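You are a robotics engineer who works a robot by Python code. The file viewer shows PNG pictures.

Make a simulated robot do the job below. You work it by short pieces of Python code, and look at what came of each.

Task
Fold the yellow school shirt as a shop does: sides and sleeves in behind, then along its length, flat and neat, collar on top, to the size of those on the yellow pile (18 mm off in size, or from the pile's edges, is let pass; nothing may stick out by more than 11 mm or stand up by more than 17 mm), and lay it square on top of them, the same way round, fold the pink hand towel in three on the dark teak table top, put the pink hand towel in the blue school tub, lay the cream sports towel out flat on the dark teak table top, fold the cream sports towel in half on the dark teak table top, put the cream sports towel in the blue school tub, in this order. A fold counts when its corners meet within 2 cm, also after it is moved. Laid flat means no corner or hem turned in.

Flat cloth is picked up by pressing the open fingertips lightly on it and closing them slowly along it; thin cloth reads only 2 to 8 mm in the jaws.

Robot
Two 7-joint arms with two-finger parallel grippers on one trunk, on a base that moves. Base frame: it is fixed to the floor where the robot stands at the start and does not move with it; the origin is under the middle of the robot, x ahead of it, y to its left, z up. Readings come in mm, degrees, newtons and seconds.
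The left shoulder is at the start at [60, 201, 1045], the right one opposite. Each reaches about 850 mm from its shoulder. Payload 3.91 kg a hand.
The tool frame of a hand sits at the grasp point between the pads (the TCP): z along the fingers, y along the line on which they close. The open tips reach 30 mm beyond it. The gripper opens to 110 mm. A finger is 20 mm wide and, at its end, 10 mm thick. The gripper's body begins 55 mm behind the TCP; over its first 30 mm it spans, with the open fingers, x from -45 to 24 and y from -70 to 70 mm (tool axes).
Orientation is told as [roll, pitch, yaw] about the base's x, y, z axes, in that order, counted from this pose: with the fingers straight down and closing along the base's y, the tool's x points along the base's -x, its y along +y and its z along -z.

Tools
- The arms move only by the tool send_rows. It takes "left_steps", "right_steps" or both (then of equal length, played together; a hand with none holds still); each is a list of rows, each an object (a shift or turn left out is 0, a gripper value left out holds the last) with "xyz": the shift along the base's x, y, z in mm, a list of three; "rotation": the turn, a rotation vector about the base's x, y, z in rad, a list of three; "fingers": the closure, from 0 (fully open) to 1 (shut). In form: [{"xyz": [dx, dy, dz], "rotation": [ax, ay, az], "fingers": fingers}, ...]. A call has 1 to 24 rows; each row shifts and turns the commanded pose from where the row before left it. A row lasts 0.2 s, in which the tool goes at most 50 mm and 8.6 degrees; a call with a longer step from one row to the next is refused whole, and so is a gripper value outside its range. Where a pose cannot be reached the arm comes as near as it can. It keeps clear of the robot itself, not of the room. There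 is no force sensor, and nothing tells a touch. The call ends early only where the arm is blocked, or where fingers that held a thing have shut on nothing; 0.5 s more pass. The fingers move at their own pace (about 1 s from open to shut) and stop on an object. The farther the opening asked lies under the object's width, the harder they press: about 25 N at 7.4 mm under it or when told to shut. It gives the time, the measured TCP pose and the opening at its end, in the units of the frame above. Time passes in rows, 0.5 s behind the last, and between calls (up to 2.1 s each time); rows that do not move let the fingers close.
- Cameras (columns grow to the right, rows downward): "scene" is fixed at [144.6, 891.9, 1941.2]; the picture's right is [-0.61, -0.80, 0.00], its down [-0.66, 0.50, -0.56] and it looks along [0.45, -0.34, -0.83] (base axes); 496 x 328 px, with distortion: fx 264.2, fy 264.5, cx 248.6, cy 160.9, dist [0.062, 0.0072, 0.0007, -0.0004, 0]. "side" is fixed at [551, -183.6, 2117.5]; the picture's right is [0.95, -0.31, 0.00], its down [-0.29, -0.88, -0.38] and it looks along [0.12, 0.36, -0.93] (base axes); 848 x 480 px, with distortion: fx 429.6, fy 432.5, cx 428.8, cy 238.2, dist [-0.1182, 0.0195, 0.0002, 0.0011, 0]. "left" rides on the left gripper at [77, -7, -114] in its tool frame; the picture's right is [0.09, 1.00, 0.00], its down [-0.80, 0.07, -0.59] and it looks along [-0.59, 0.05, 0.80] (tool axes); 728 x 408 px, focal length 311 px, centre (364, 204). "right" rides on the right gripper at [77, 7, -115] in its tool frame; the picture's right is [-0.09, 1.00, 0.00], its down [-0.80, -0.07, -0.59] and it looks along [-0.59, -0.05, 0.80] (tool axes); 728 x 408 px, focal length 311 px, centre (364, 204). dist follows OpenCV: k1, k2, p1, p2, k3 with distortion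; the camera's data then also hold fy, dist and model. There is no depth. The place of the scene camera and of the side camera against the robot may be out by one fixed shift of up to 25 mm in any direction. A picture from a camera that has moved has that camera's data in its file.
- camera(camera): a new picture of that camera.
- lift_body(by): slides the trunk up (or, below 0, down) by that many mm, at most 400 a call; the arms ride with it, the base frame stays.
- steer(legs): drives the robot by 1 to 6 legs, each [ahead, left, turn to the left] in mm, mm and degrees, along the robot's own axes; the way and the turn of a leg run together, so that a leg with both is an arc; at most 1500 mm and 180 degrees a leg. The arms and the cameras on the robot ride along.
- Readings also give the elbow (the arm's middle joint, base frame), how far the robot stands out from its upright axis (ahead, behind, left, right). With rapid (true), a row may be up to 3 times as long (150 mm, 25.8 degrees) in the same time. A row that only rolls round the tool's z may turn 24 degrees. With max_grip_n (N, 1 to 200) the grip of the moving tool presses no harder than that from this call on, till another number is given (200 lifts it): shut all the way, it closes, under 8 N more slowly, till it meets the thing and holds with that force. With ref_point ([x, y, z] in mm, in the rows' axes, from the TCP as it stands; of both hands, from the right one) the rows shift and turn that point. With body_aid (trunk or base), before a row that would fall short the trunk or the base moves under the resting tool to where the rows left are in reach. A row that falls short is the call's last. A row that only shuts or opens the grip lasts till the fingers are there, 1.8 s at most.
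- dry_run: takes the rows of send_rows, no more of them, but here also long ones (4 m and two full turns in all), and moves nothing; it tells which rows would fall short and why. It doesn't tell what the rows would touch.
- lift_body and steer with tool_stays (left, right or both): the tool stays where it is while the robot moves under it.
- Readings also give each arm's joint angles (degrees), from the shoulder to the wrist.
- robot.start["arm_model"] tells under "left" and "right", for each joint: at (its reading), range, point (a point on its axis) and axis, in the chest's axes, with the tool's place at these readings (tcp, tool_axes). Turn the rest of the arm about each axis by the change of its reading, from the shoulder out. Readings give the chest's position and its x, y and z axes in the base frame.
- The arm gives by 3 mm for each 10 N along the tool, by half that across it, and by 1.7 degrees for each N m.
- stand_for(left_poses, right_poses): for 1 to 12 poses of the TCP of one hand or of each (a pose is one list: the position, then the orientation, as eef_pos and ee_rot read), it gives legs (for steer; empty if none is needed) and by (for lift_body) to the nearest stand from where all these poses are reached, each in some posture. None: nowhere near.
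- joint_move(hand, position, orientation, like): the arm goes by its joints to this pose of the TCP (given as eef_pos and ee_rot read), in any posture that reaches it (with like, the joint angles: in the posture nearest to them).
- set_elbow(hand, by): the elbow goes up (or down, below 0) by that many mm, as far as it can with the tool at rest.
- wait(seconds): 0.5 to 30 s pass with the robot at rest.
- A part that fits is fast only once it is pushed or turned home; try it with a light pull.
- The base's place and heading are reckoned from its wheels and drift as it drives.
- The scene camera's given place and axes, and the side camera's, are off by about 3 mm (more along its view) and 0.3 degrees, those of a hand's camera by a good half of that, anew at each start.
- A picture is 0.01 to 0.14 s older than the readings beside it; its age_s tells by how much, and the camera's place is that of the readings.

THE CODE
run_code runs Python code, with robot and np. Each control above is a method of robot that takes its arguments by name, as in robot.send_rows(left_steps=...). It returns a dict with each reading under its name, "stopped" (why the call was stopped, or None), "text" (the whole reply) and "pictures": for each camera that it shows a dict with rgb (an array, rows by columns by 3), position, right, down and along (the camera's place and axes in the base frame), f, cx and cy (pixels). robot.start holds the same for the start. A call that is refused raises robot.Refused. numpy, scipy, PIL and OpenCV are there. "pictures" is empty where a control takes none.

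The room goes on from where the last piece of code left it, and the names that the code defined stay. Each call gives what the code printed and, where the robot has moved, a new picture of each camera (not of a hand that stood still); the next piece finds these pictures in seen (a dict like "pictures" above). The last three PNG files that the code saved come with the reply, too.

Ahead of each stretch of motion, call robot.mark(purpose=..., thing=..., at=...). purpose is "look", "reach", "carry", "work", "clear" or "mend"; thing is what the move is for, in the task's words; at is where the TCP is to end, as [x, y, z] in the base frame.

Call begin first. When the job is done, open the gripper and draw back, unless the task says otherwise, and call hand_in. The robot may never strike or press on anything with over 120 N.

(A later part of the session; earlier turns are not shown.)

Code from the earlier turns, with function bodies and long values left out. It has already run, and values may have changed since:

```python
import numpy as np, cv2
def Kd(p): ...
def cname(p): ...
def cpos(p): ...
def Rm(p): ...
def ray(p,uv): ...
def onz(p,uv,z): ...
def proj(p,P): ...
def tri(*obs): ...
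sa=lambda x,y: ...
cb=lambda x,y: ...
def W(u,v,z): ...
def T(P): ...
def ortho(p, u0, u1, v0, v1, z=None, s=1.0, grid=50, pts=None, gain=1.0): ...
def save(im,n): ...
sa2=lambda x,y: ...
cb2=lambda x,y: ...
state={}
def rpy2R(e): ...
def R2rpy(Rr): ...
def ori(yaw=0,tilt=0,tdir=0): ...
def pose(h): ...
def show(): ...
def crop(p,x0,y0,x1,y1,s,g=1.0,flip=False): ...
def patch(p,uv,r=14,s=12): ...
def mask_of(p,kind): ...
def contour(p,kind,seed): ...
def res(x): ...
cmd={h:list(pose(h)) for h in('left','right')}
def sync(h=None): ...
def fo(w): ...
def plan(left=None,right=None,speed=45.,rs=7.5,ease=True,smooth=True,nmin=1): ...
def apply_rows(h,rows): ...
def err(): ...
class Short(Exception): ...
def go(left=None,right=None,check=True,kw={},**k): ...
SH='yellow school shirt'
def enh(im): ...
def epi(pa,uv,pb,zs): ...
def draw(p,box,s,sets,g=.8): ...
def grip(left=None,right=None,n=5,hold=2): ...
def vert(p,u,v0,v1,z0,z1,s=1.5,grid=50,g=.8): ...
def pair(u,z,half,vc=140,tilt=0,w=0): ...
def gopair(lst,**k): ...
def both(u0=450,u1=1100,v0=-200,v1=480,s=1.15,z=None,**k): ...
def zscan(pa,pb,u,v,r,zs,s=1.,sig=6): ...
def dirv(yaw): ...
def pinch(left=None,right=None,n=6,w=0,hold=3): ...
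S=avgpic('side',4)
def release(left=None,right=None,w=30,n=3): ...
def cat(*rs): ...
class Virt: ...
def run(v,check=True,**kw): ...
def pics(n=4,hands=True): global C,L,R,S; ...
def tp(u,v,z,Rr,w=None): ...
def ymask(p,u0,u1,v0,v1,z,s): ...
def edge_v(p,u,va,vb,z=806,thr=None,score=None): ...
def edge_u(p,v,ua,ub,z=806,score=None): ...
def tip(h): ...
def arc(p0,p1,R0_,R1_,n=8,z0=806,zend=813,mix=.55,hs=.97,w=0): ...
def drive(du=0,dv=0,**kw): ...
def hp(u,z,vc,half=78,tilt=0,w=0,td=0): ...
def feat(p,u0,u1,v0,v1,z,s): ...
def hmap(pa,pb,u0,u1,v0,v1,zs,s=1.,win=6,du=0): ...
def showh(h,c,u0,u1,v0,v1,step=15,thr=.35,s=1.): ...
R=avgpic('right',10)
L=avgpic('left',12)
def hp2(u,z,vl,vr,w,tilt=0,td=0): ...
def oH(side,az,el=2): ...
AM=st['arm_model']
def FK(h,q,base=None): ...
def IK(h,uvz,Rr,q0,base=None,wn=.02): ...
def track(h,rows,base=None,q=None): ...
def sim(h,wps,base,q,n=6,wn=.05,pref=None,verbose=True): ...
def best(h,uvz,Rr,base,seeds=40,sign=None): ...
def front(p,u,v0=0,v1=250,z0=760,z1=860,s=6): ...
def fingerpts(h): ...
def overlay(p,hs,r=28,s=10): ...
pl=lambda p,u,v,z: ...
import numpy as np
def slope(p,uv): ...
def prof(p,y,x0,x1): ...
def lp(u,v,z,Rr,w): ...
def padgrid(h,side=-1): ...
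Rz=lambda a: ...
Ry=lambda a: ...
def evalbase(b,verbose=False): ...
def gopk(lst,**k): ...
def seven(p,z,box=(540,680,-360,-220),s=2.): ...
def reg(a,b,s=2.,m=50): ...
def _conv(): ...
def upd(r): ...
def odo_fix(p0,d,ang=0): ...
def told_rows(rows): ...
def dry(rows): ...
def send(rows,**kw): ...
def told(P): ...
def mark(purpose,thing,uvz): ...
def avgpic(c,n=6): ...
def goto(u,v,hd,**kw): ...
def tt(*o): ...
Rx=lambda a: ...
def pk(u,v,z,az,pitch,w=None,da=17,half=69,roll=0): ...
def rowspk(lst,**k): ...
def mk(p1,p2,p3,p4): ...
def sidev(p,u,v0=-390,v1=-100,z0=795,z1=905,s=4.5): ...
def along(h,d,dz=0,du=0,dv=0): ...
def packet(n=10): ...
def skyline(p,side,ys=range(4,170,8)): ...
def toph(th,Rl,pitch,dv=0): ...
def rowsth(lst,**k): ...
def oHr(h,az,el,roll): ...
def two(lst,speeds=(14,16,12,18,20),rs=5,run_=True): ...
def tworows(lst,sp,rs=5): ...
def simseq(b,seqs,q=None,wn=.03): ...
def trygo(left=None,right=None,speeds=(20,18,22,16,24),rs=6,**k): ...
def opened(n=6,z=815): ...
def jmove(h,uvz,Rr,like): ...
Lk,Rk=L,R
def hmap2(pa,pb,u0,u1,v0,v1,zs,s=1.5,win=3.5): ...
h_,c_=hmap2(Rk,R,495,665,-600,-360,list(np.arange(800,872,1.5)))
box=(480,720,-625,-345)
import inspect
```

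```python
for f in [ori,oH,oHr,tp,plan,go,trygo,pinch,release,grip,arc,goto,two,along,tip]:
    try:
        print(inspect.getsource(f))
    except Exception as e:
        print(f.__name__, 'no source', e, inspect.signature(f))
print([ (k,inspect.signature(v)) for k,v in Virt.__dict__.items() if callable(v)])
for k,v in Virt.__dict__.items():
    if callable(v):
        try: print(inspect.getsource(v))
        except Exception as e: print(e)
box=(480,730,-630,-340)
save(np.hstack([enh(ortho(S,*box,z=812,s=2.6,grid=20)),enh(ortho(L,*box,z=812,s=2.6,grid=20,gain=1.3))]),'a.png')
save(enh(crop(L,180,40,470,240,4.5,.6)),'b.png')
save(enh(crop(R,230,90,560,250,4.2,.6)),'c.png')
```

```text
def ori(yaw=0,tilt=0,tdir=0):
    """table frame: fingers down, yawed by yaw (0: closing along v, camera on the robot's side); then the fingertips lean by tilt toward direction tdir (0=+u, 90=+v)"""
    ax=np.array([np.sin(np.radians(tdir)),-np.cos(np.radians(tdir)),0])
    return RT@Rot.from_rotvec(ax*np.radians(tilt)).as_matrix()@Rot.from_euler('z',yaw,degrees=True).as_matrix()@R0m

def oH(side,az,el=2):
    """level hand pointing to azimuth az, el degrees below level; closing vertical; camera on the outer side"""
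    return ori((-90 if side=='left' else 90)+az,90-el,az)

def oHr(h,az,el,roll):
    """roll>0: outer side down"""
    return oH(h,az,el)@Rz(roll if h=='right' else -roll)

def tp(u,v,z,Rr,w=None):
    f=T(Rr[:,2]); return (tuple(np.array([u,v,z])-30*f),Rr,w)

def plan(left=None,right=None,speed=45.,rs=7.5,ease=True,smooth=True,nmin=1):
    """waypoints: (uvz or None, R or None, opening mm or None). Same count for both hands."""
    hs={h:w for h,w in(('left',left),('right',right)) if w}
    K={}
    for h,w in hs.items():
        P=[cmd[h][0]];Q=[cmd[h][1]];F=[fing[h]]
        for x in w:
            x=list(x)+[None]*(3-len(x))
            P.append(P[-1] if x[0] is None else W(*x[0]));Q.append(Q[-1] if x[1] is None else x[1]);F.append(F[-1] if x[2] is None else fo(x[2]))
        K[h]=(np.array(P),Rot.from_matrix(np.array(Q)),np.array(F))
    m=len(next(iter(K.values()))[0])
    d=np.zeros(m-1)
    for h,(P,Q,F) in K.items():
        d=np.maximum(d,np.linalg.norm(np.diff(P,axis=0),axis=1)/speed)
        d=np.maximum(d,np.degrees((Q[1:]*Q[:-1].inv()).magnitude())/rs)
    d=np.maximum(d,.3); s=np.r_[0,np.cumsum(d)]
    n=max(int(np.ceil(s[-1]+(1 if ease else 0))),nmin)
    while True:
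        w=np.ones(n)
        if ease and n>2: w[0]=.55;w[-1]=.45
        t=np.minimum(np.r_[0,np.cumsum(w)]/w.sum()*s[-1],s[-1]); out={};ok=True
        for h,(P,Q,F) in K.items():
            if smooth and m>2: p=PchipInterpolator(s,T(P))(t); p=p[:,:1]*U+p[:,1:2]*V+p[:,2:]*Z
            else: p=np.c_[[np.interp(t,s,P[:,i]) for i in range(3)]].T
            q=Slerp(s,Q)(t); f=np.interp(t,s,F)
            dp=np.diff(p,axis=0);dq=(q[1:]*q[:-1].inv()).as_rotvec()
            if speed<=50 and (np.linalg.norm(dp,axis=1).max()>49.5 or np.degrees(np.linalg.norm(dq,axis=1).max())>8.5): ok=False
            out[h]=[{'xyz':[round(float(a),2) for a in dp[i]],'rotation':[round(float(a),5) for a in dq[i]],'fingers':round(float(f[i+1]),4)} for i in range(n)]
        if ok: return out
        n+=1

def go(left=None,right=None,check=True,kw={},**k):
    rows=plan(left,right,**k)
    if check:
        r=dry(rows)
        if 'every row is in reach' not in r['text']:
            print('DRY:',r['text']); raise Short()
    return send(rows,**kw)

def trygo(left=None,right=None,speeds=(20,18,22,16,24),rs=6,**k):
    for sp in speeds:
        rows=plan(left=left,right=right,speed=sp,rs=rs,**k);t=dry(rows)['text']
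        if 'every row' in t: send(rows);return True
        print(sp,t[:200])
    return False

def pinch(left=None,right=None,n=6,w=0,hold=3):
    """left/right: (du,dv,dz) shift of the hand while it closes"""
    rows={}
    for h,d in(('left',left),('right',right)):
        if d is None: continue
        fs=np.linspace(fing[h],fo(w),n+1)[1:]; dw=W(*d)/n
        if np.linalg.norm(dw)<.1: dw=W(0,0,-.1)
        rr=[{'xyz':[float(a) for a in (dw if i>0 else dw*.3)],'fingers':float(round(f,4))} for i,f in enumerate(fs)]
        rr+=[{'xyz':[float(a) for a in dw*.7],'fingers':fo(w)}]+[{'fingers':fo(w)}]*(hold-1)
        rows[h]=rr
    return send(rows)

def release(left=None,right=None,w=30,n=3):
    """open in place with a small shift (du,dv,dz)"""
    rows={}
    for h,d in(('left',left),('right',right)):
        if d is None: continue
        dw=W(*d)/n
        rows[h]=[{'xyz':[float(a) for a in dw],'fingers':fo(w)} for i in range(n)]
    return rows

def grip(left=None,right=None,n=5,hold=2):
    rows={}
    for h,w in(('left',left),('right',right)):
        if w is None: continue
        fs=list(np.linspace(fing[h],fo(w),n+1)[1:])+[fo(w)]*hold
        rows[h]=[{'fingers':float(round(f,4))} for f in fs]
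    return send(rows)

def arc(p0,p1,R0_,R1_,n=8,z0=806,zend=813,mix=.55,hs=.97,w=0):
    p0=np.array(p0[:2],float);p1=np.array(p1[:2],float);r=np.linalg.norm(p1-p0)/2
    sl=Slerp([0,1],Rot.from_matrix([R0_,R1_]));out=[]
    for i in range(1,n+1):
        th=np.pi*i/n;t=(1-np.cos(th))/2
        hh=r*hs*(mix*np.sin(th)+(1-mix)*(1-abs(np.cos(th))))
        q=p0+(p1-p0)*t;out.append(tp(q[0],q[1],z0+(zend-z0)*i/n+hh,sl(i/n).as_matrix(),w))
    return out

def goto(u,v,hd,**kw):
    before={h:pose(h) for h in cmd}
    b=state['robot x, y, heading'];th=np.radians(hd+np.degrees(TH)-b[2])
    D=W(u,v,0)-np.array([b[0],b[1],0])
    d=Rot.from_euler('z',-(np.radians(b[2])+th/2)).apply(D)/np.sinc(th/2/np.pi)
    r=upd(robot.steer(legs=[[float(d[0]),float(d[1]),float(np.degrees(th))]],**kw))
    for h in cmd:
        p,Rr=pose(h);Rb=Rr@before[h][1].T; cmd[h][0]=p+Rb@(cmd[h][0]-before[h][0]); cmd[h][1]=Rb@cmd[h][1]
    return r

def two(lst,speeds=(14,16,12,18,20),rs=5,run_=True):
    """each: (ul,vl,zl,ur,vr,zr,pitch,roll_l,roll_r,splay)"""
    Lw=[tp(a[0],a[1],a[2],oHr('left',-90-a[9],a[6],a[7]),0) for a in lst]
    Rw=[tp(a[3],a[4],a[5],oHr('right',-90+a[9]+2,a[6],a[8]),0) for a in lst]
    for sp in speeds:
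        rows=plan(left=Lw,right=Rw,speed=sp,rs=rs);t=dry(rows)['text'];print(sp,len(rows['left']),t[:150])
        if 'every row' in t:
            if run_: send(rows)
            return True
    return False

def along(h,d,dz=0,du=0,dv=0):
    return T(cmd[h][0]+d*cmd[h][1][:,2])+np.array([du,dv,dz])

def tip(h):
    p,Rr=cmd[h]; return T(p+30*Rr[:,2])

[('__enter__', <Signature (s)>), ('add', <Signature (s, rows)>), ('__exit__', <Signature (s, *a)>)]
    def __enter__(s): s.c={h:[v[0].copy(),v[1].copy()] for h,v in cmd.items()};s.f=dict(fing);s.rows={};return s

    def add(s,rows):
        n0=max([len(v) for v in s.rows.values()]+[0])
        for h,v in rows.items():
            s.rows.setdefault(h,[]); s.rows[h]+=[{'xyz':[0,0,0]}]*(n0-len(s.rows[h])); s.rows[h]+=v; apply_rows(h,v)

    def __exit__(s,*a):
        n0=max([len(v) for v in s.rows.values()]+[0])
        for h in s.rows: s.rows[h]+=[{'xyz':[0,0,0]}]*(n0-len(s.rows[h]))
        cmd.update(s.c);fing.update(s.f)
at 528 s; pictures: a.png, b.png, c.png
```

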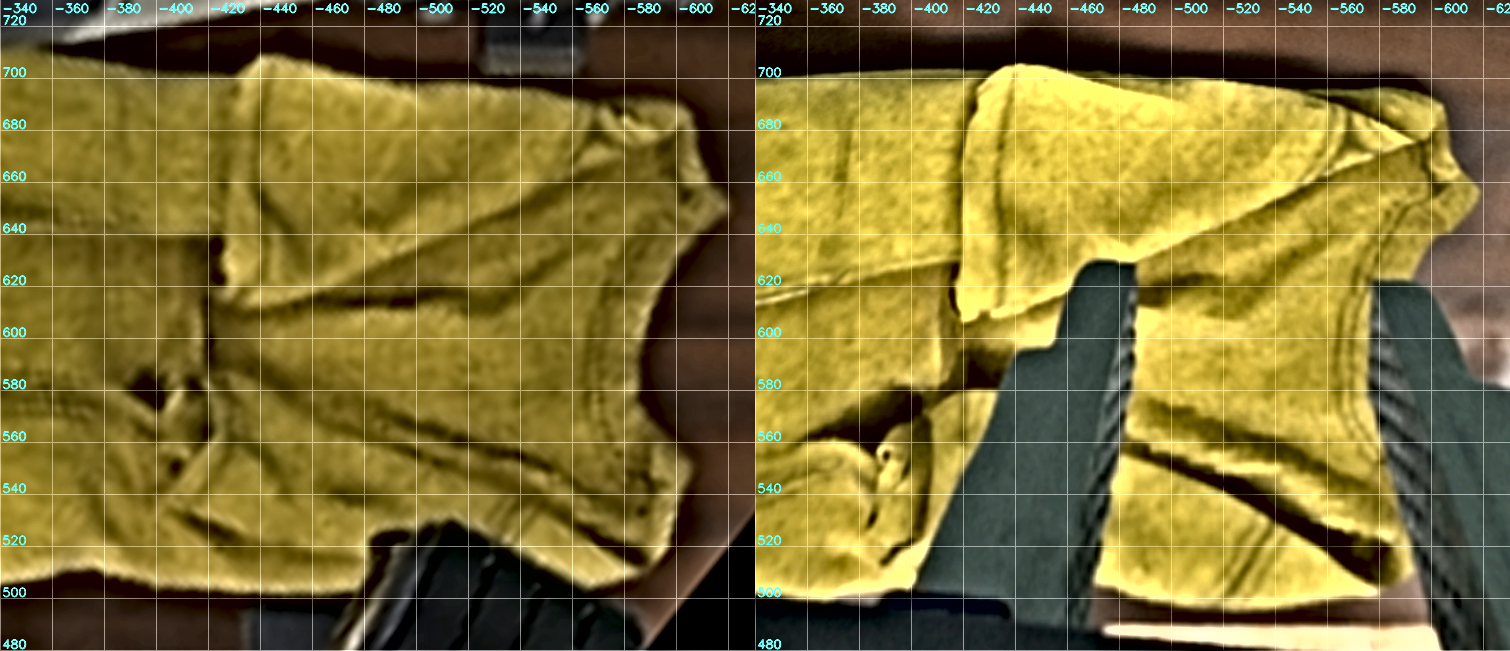

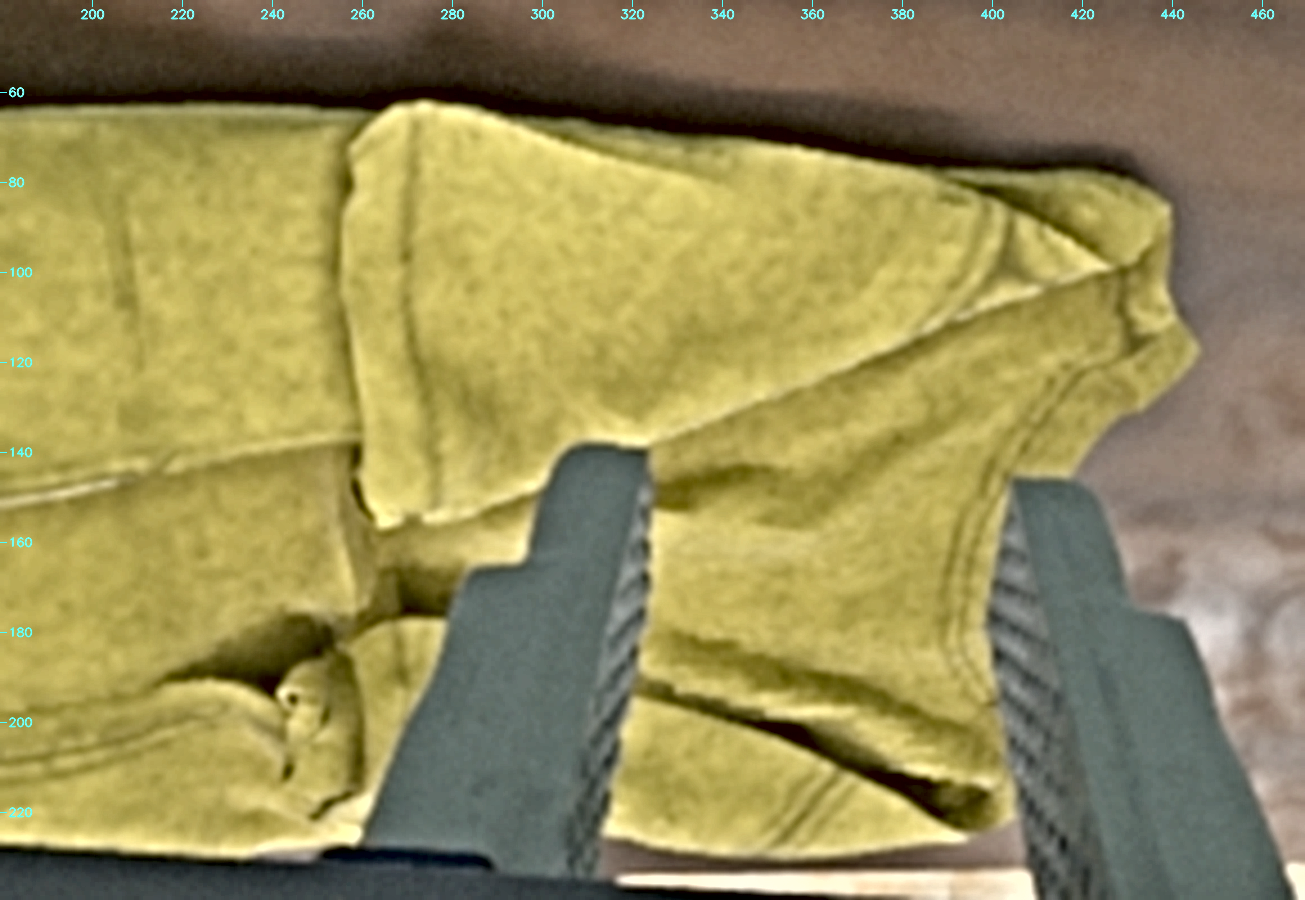

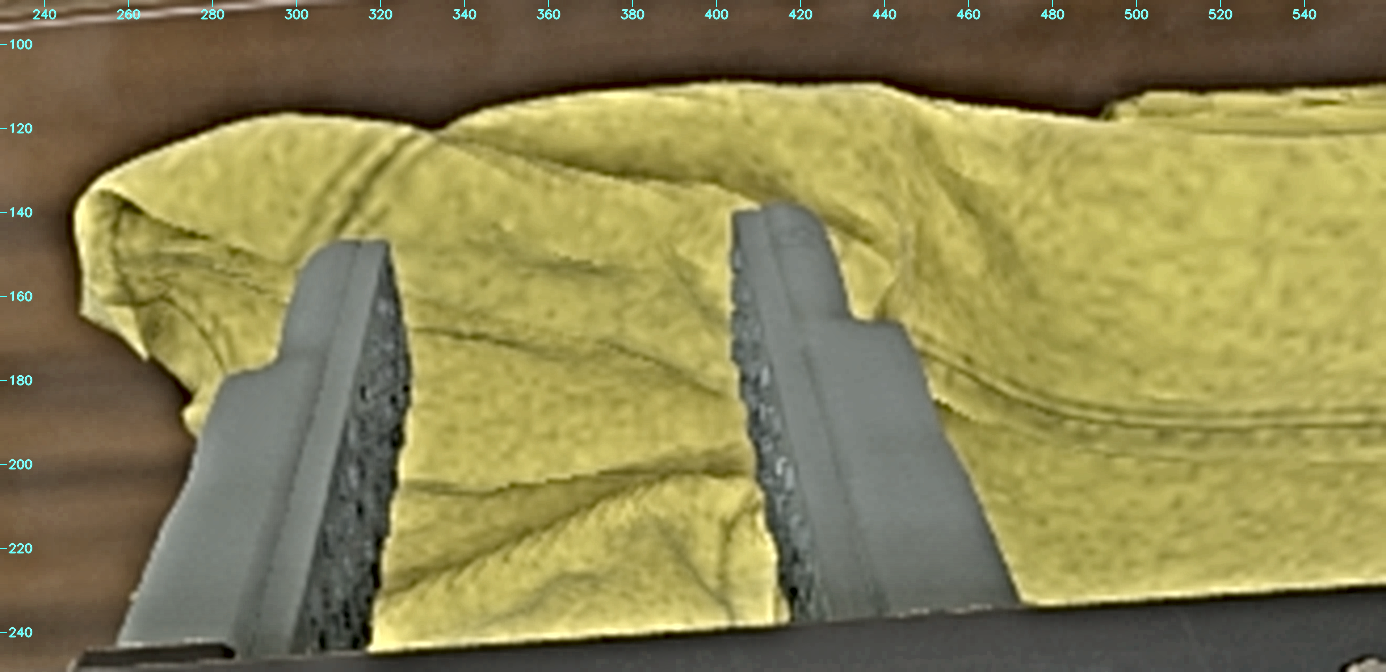

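```python
b=(294,-50,1135,-61.6)
print(np.array(AM['left']['range']).T, np.array(AM['right']['range']).T)
simseq(b,{'left':[(tuple(T(cmd['left'][0])),cmd['left'][1]),((588,-430,900),ori(-111)),((588,-430,838),ori(-111)),((650,-486,850),ori(-142)),((682,-595,833),ori(-180))]})
simseq(b,{'right':[(tuple(T(cmd['right'][0])),cmd['right'][1]),((588,-430,900),ori(69)),((588,-430,838),ori(69)),((650,-486,850),ori(38)),((532,-585,833),ori(0))]})
h_,c_=hmap2(S,L,500,710,-610,-370,list(np.arange(800,870,1.5)))
print(h_.shape)
hh=cv2.applyColorMap(np.clip((h_-800)*5,0,255).astype(np.uint8),cv2.COLORMAP_JET)[...,::-1].copy(); hh[c_<.45]=0
save(cv2.resize(hh,None,fx=2.5,fy=2.5,interpolation=cv2.INTER_NEAREST),'a.png')
for u in range(700,500,-12):
    print(u,' '.join(('%3d'%(h_[int((710-u)*1.5),int((-370-v)*1.5)]-800) if c_[int((710-u)*1.5),int((-370-v)*1.5)]>.45 else '  .') for v in range(-376,-610,-12)))
print(list(range(-376,-610,-12)))
```

```text
[[-129.  -84. -147.    2. -164. -115. -172.]
 [ 129.  118.  147.  152.  164.  115.  172.]] [[-129.  -84. -147.    2. -164. -115. -172.]
 [ 129.  118.  147.  152.  164.  115.  172.]]
left [ 700. -507. 1015.] [ -16.   50.  -14.   71.   -8.   58. -109.] 0.0 elb [ 622. -224. 1363.] wr [ 701. -490. 1219.]
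left [ 588 -430  900] [-37.  59. -32.  96.  14.  36. -43.] 0.0 elb [ 518. -261. 1357.] wr [ 588. -430. 1105.]
left [ 588 -430  838] [-32.  67. -29.  94.  15.  29. -45.] 0.0 elb [ 527. -291. 1316.] wr [ 588. -430. 1043.]
left [ 650 -486  850] [-21.  68. -23.  77.   3.  41. -72.] 0.0 elb [ 582. -294. 1292.] wr [ 650. -486. 1055.]
left [ 682 -595  833] [ -12.   87.  -16.   33.   -4.   64. -106.] 0.0 elb [ 604. -325. 1174.] wr [ 682. -595. 1038.]
right [ 470. -470. 1000.] [-30.  43.  -9.  97. -17.  50. -27.] 0.0 elb [ 258. -363. 1407.] wr [ 470. -470. 1205.]
right [ 588 -430  900] [-27.  67.   7.  79. -32.  50. -76.] 0.0 elb [ 353. -401. 1308.] wr [ 588. -430. 1105.]
right [ 588 -430  838] [-26.  75.   5.  77. -34.  44. -75.] 0.0 elb [ 374. -407. 1269.] wr [ 588. -430. 1043.]
right [ 650 -486  850] [-27.  84.   3.  51. -24.  58. -57.] 0.0 elb [ 401. -400. 1222.] wr [ 650. -486. 1055.]
right [ 532 -585  833] [-16.  76.  -7.  62. -18.  48. -35.] 0.0 elb [ 342. -450. 1245.] wr [ 532. -585. 1038.]
(315, 360)
700  27  18  10   9   9  15  19  18  12  10   9   9  10   .   .   .   .  69   .   9
688  42   .  31  25   .  31  33  16  16  16  18   9   9   9  12  18  19  39   6   7
676   .  43   .  27  40  27  15   .  10   9   9  12  12  22  21  18  18  18  15  12
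664   .   .  34  28  40  28   .  10  10   7  12  15  10  18  16  12  12   .   9   9
652  52  43  39  60  39  31   .  12  10  13   0  19  13  12  10   7   3   4   4   6
640  51   0  34  31  31  36  22   .   .  18  12  10  10  54  46   6   4   1   0   3
628  46  39  33   .  37   .   .   .   .   9  31   6   4   3   1   4   3   0   3   .
616   .   .  16  30   .  18  39  10   .   .   3   4   3   6   4   3   0   .   .   .
604   .   3  48  30   .  16  12   .   .   .  10  13  13  10   6   3   0   .   .   .
592   .  22  19   .  57   .   .   .   .  36   .   3  46   .   4   3   0   .   .   .
580   .  37  19  39  34   .   .   .   .   .   6   3   3   4   4   .   .   .   .   .
568  43  51  51   .  54   .   .   .   .  30  30  31   4   6   6   6   .   .   .   .
556   .  52  51  48  13   .   .   .   .  16  16  30  30   4   6   7   3   .   .   .
544   .  16   .  46   .   .   .   .   .  55  19  16  16  19  40  10   6   3   .   .
532   .  45   .   .   .   .   .   .   .  39  42  46   .  22  21  21  16  12   .   .
520  25   .   .   .   .   .   .   .   .   .   .   .   .  51  30  22  24  10   .   .
508   6   .  13   .   .   .   .   .  10   .   .   .   .   .   .  42  42  37   .   .
[-376, -388, -400, -412, -424, -436, -448, -460, -472, -484, -496, -508, -520, -532, -544, -556, -568, -580, -592, -604]
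at 528 s; pictures: a.png
```

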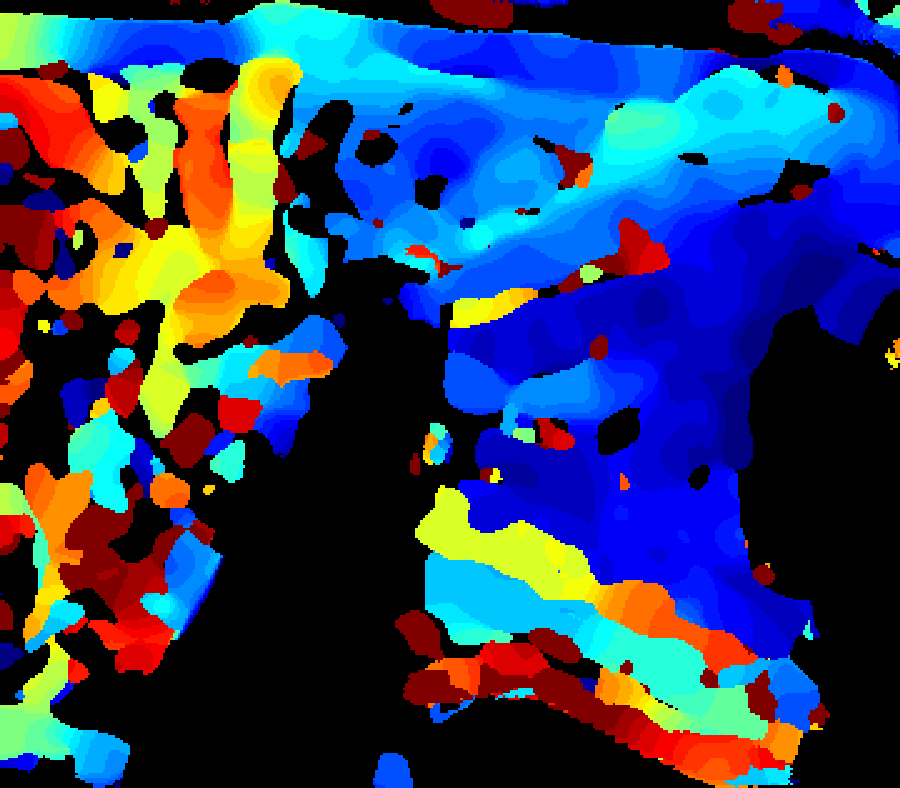

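```python
mark('reach',SH,(585,-435,895))
ok=trygo(left=[((585,-435,895),ori(-111),32)],right=[((480,-600,940),ori(0),40)],speeds=(30,26,34,22),rs=7.5)
show(); pics(6)
save(enh(crop(L,200,0,520,240,4,.6)),'a.png')
box=(480,730,-630,-340)
save(np.hstack([enh(ortho(S,*box,z=820,s=2.6,grid=20)),enh(ortho(L,*box,z=820,s=2.6,grid=20,gain=1.3))]),'b.png')
```

```text
left uvz [ 583.6 -436.7  896. ] fing [ 0.  0. -1.] close [ 0.93 -0.36  0.  ] w 33.1 q [-37.  60. -30.  95.  11.  36. -40.] elb [ 521. -262. 1355.]
right uvz [ 479.8 -600.1  939.5] fing [ 0.  0. -1.] close [-0.01  1.    0.  ] w 39.6 q [-15.  58.  -8.  74. -16.  54. -41.] elb [ 287. -434. 1331.]
base [294. -50.] -42.1 chest z 1135.5 t 530.4
at 530 s; pictures: scene, right, left, side, a.png, b.png
```

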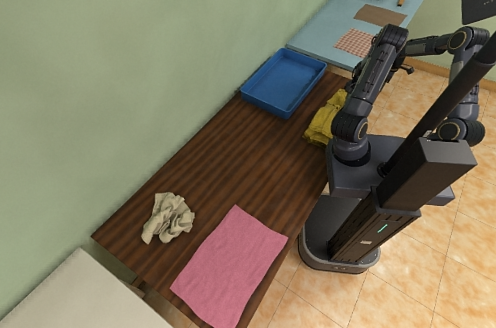

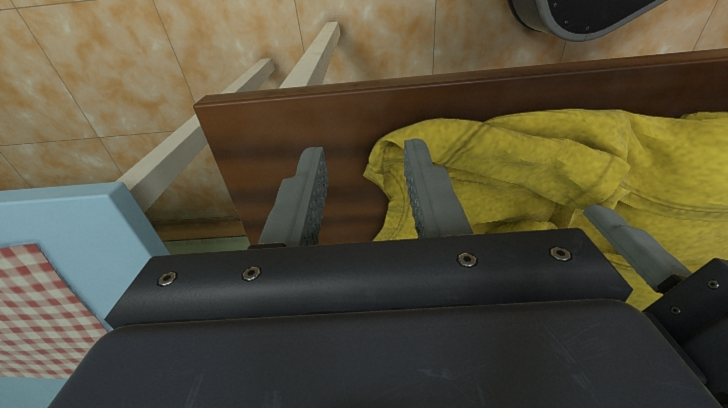

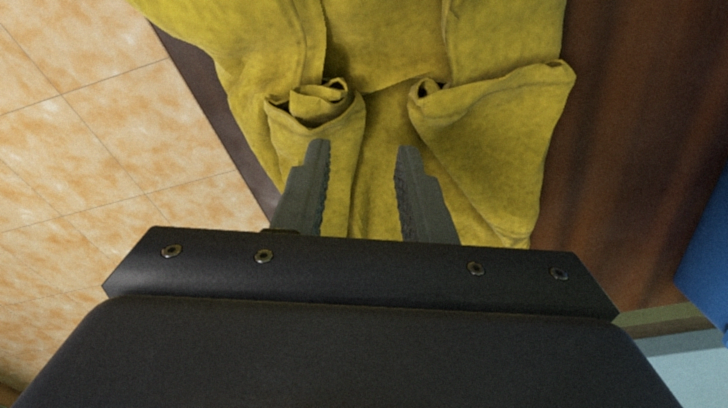

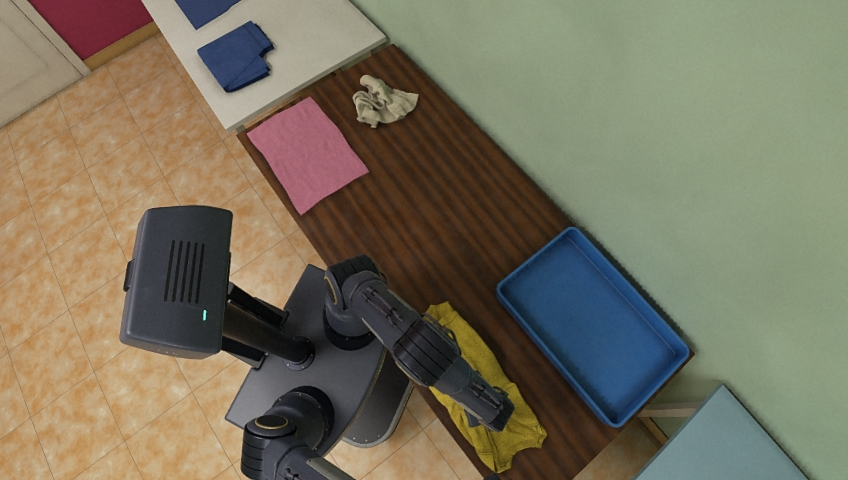

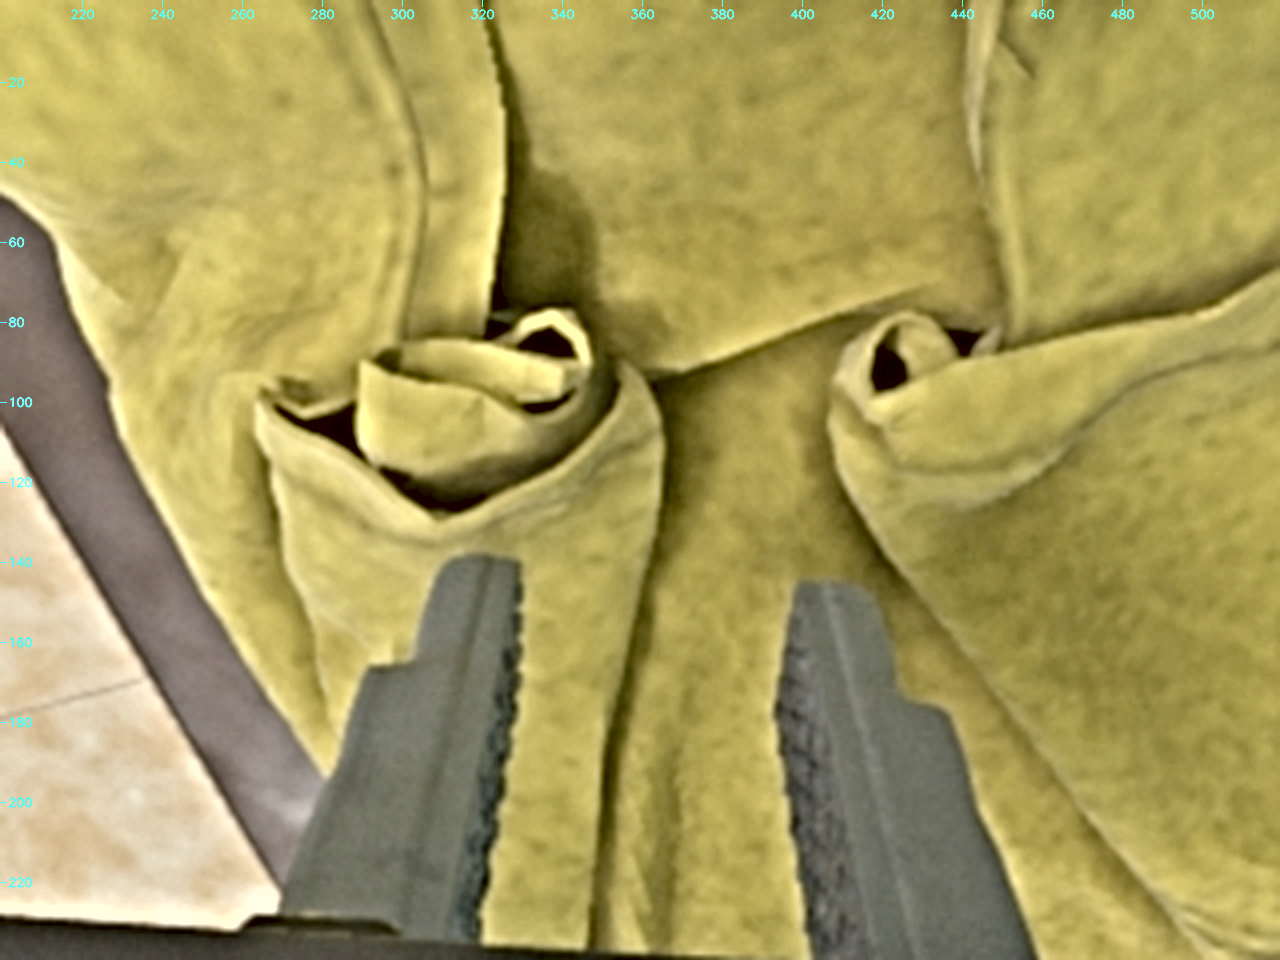

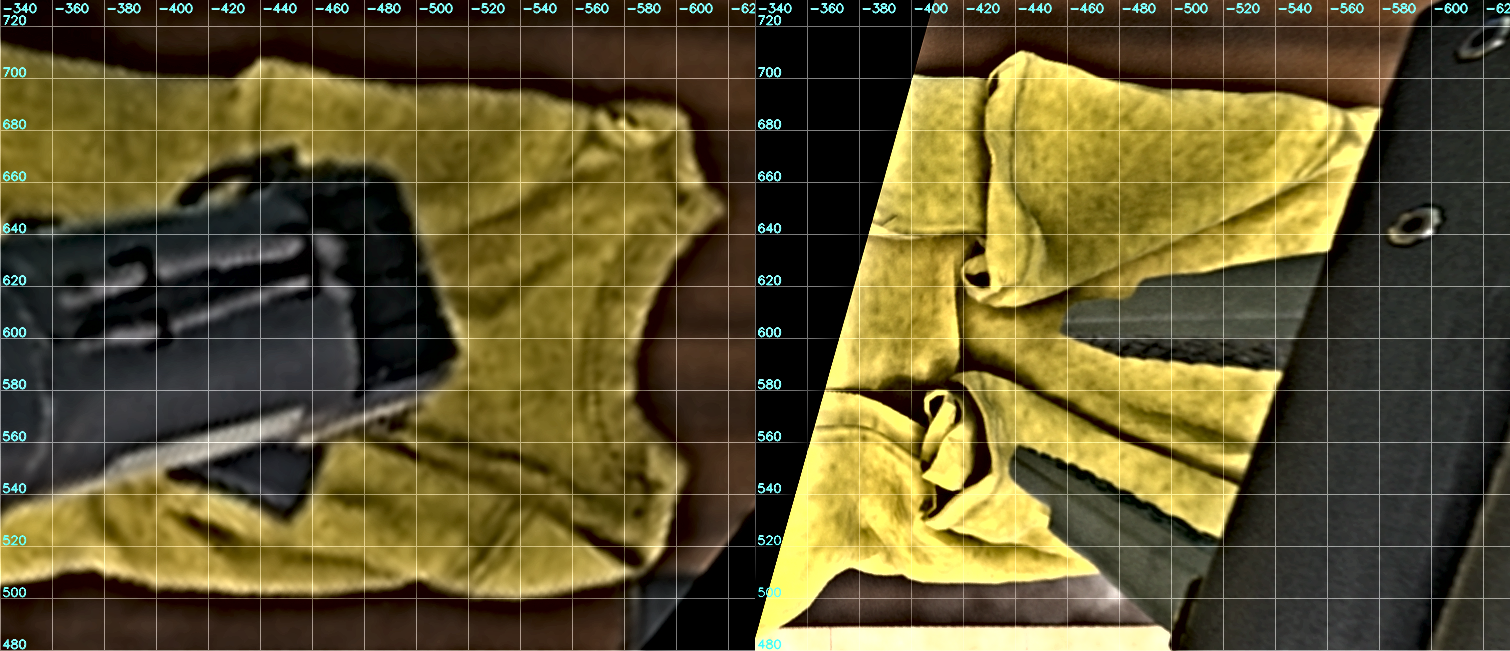

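```python
Rr=ori(-111)
mark('reach',SH,(581,-448,839))
go(left=[((582,-449,865),Rr,30),((582,-449,839),Rr,30)],speed=20)
pinch(left=(-11,4,0),n=5)
print(state['left_opening'] if 'left_opening' in state else [k for k in state])
mark('work',SH,(580,-452,862))
go(left=[((582,-455,862),ori(-116),0)],speed=12)
show(); pics(5)
save(enh(crop(L,200,0,520,240,4,.6)),'a.png')
save(enh(crop(R,340,80,700,280,3.6,.6)),'b.png')
```

```text
['stopped', 'time', 'left_eef_pos', 'left_ee_rot', 'left_grip_width', 'left_joint angles', 'left_elbow', 'right_eef_pos', 'right_ee_rot', 'right_grip_width', 'right_joint angles', 'right_elbow', 'trunk travel left (down, up)', 'robot x, y, heading', 'stands out', 'chest position', 'chest axes', 'arm_model', "left joints allow a turn about the tool's z of", "right joints allow a turn about the tool's z of", 'cut short']
left uvz [ 581.5 -456.6  862.5] fing [ 0.    0.01 -1.  ] close [ 0.9  -0.44 -0.  ] w 1.6 q [-33.  66. -27.  90.   9.  35. -43.] elb [ 528. -285. 1325.]
right uvz [ 479.7 -600.1  939.6] fing [ 0.  0. -1.] close [-0.  1.  0.] w 39.6 q [-15.  58.  -8.  74. -16.  54. -41.] elb [ 287. -434. 1331.]
base [294. -50.] -42.1 chest z 1135.5 t 535.0
at 535 s; pictures: scene, left, side, a.png, b.png
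```

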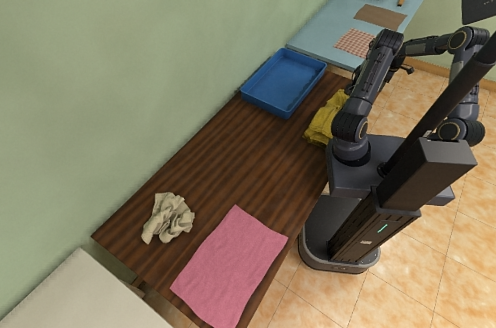

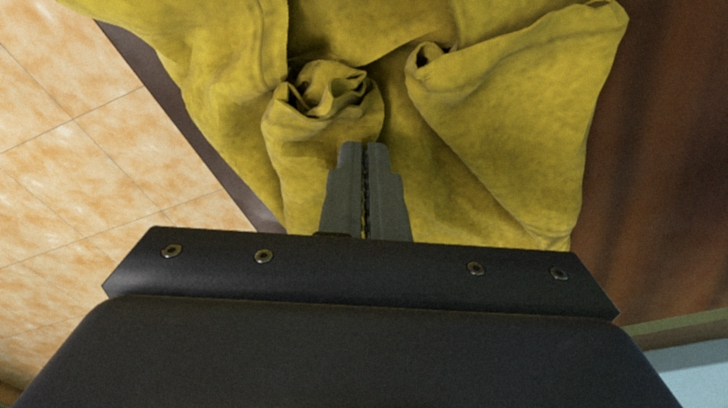

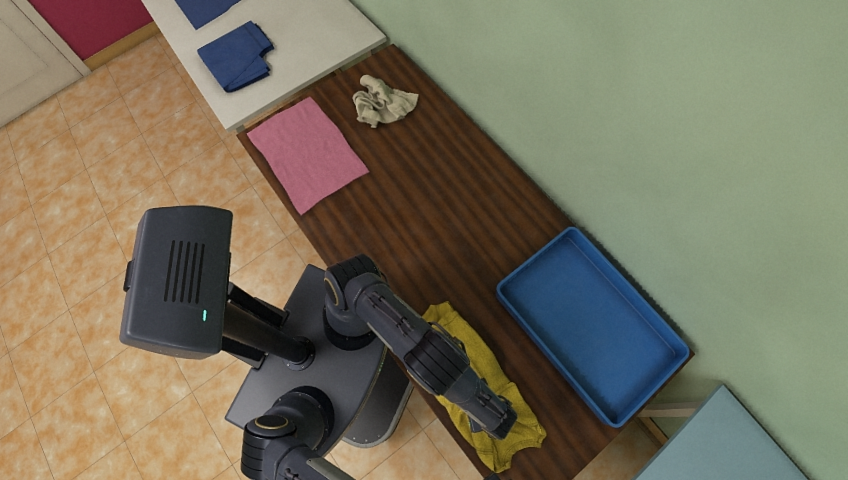

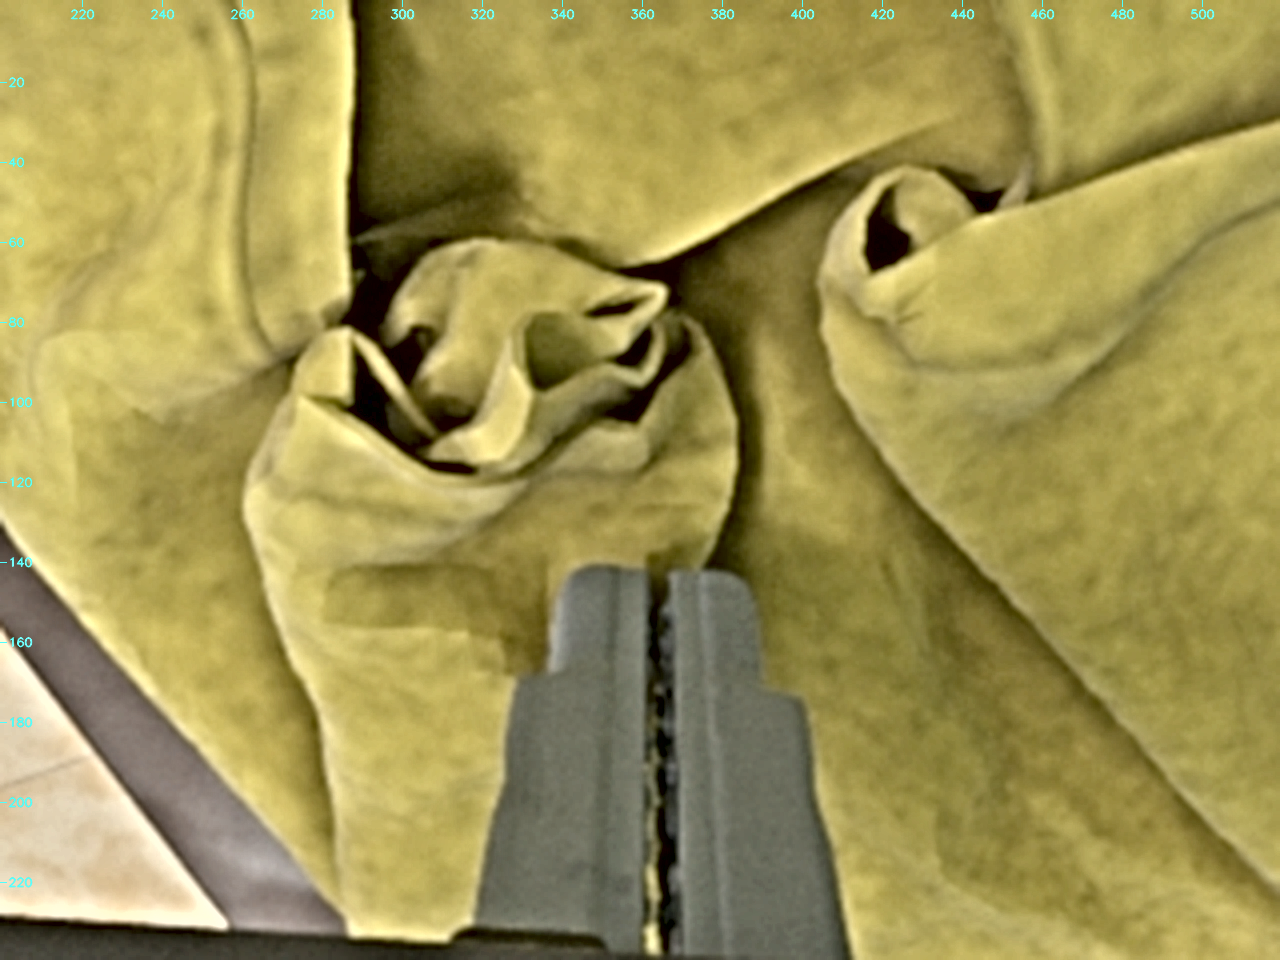

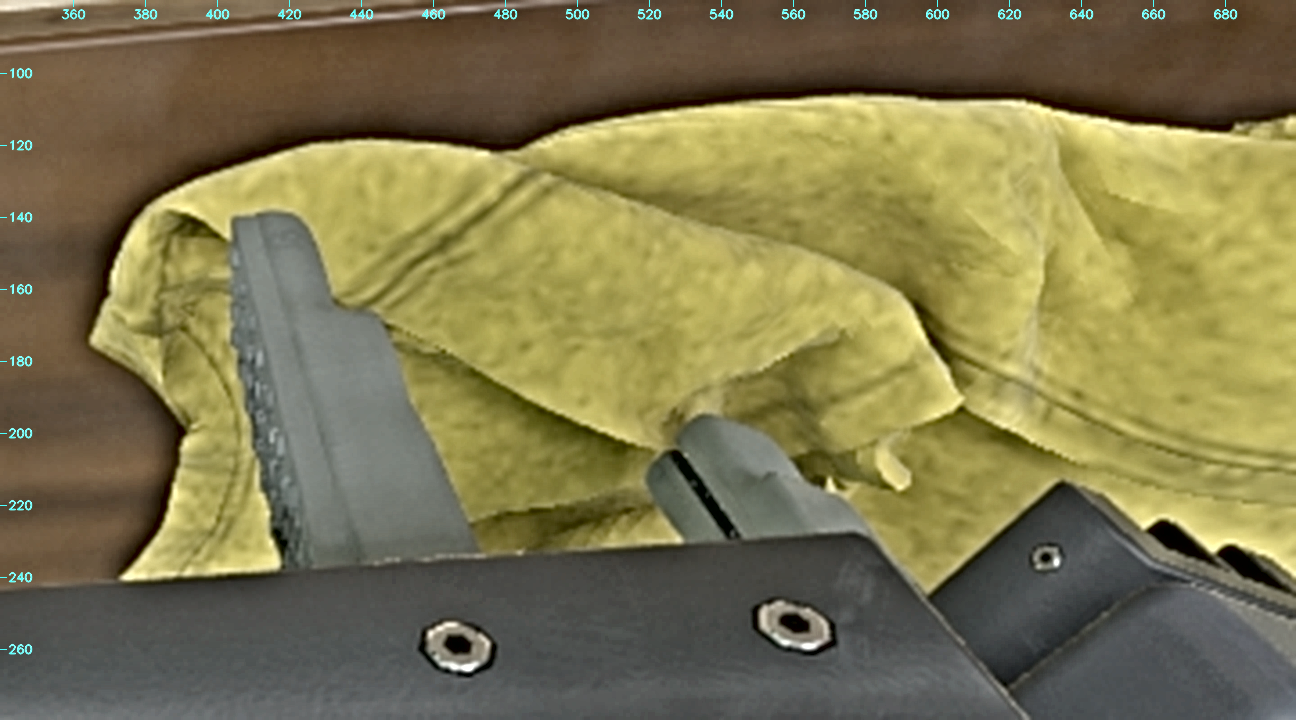

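```python
mark('work',SH,(630,-498,860))
go(left=[((608,-473,866),ori(-128),0),((630,-498,860),ori(-142),0)],speed=11)
show(); pics(5)
save(enh(crop(L,160,0,520,240,3.6,.6)),'a.png')
save(enh(crop(R,340,80,700,280,3.6,.6)),'b.png')
box=(480,730,-630,-340)
save(np.hstack([enh(ortho(S,*box,z=815,s=2.6,grid=20)),enh(ortho(L,*box,z=815,s=2.6,grid=20,gain=1.3))]),'c.png')
```

```text
left uvz [ 629.2 -499.8  860.6] fing [ 0.    0.01 -1.  ] close [ 0.61 -0.79 -0.  ] w 1.6 q [-24.  68. -22.  76.   1.  43. -67.] elb [ 573. -295. 1297.]
right uvz [ 479.7 -600.   939.6] fing [ 0.  0. -1.] close [-0.  1.  0.] w 39.6 q [-15.  58.  -8.  74. -16.  54. -41.] elb [ 287. -434. 1331.]
base [294. -50.] -42.1 chest z 1135.1 t 536.9
at 537 s; pictures: scene, left, side, a.png, b.png, c.png
```

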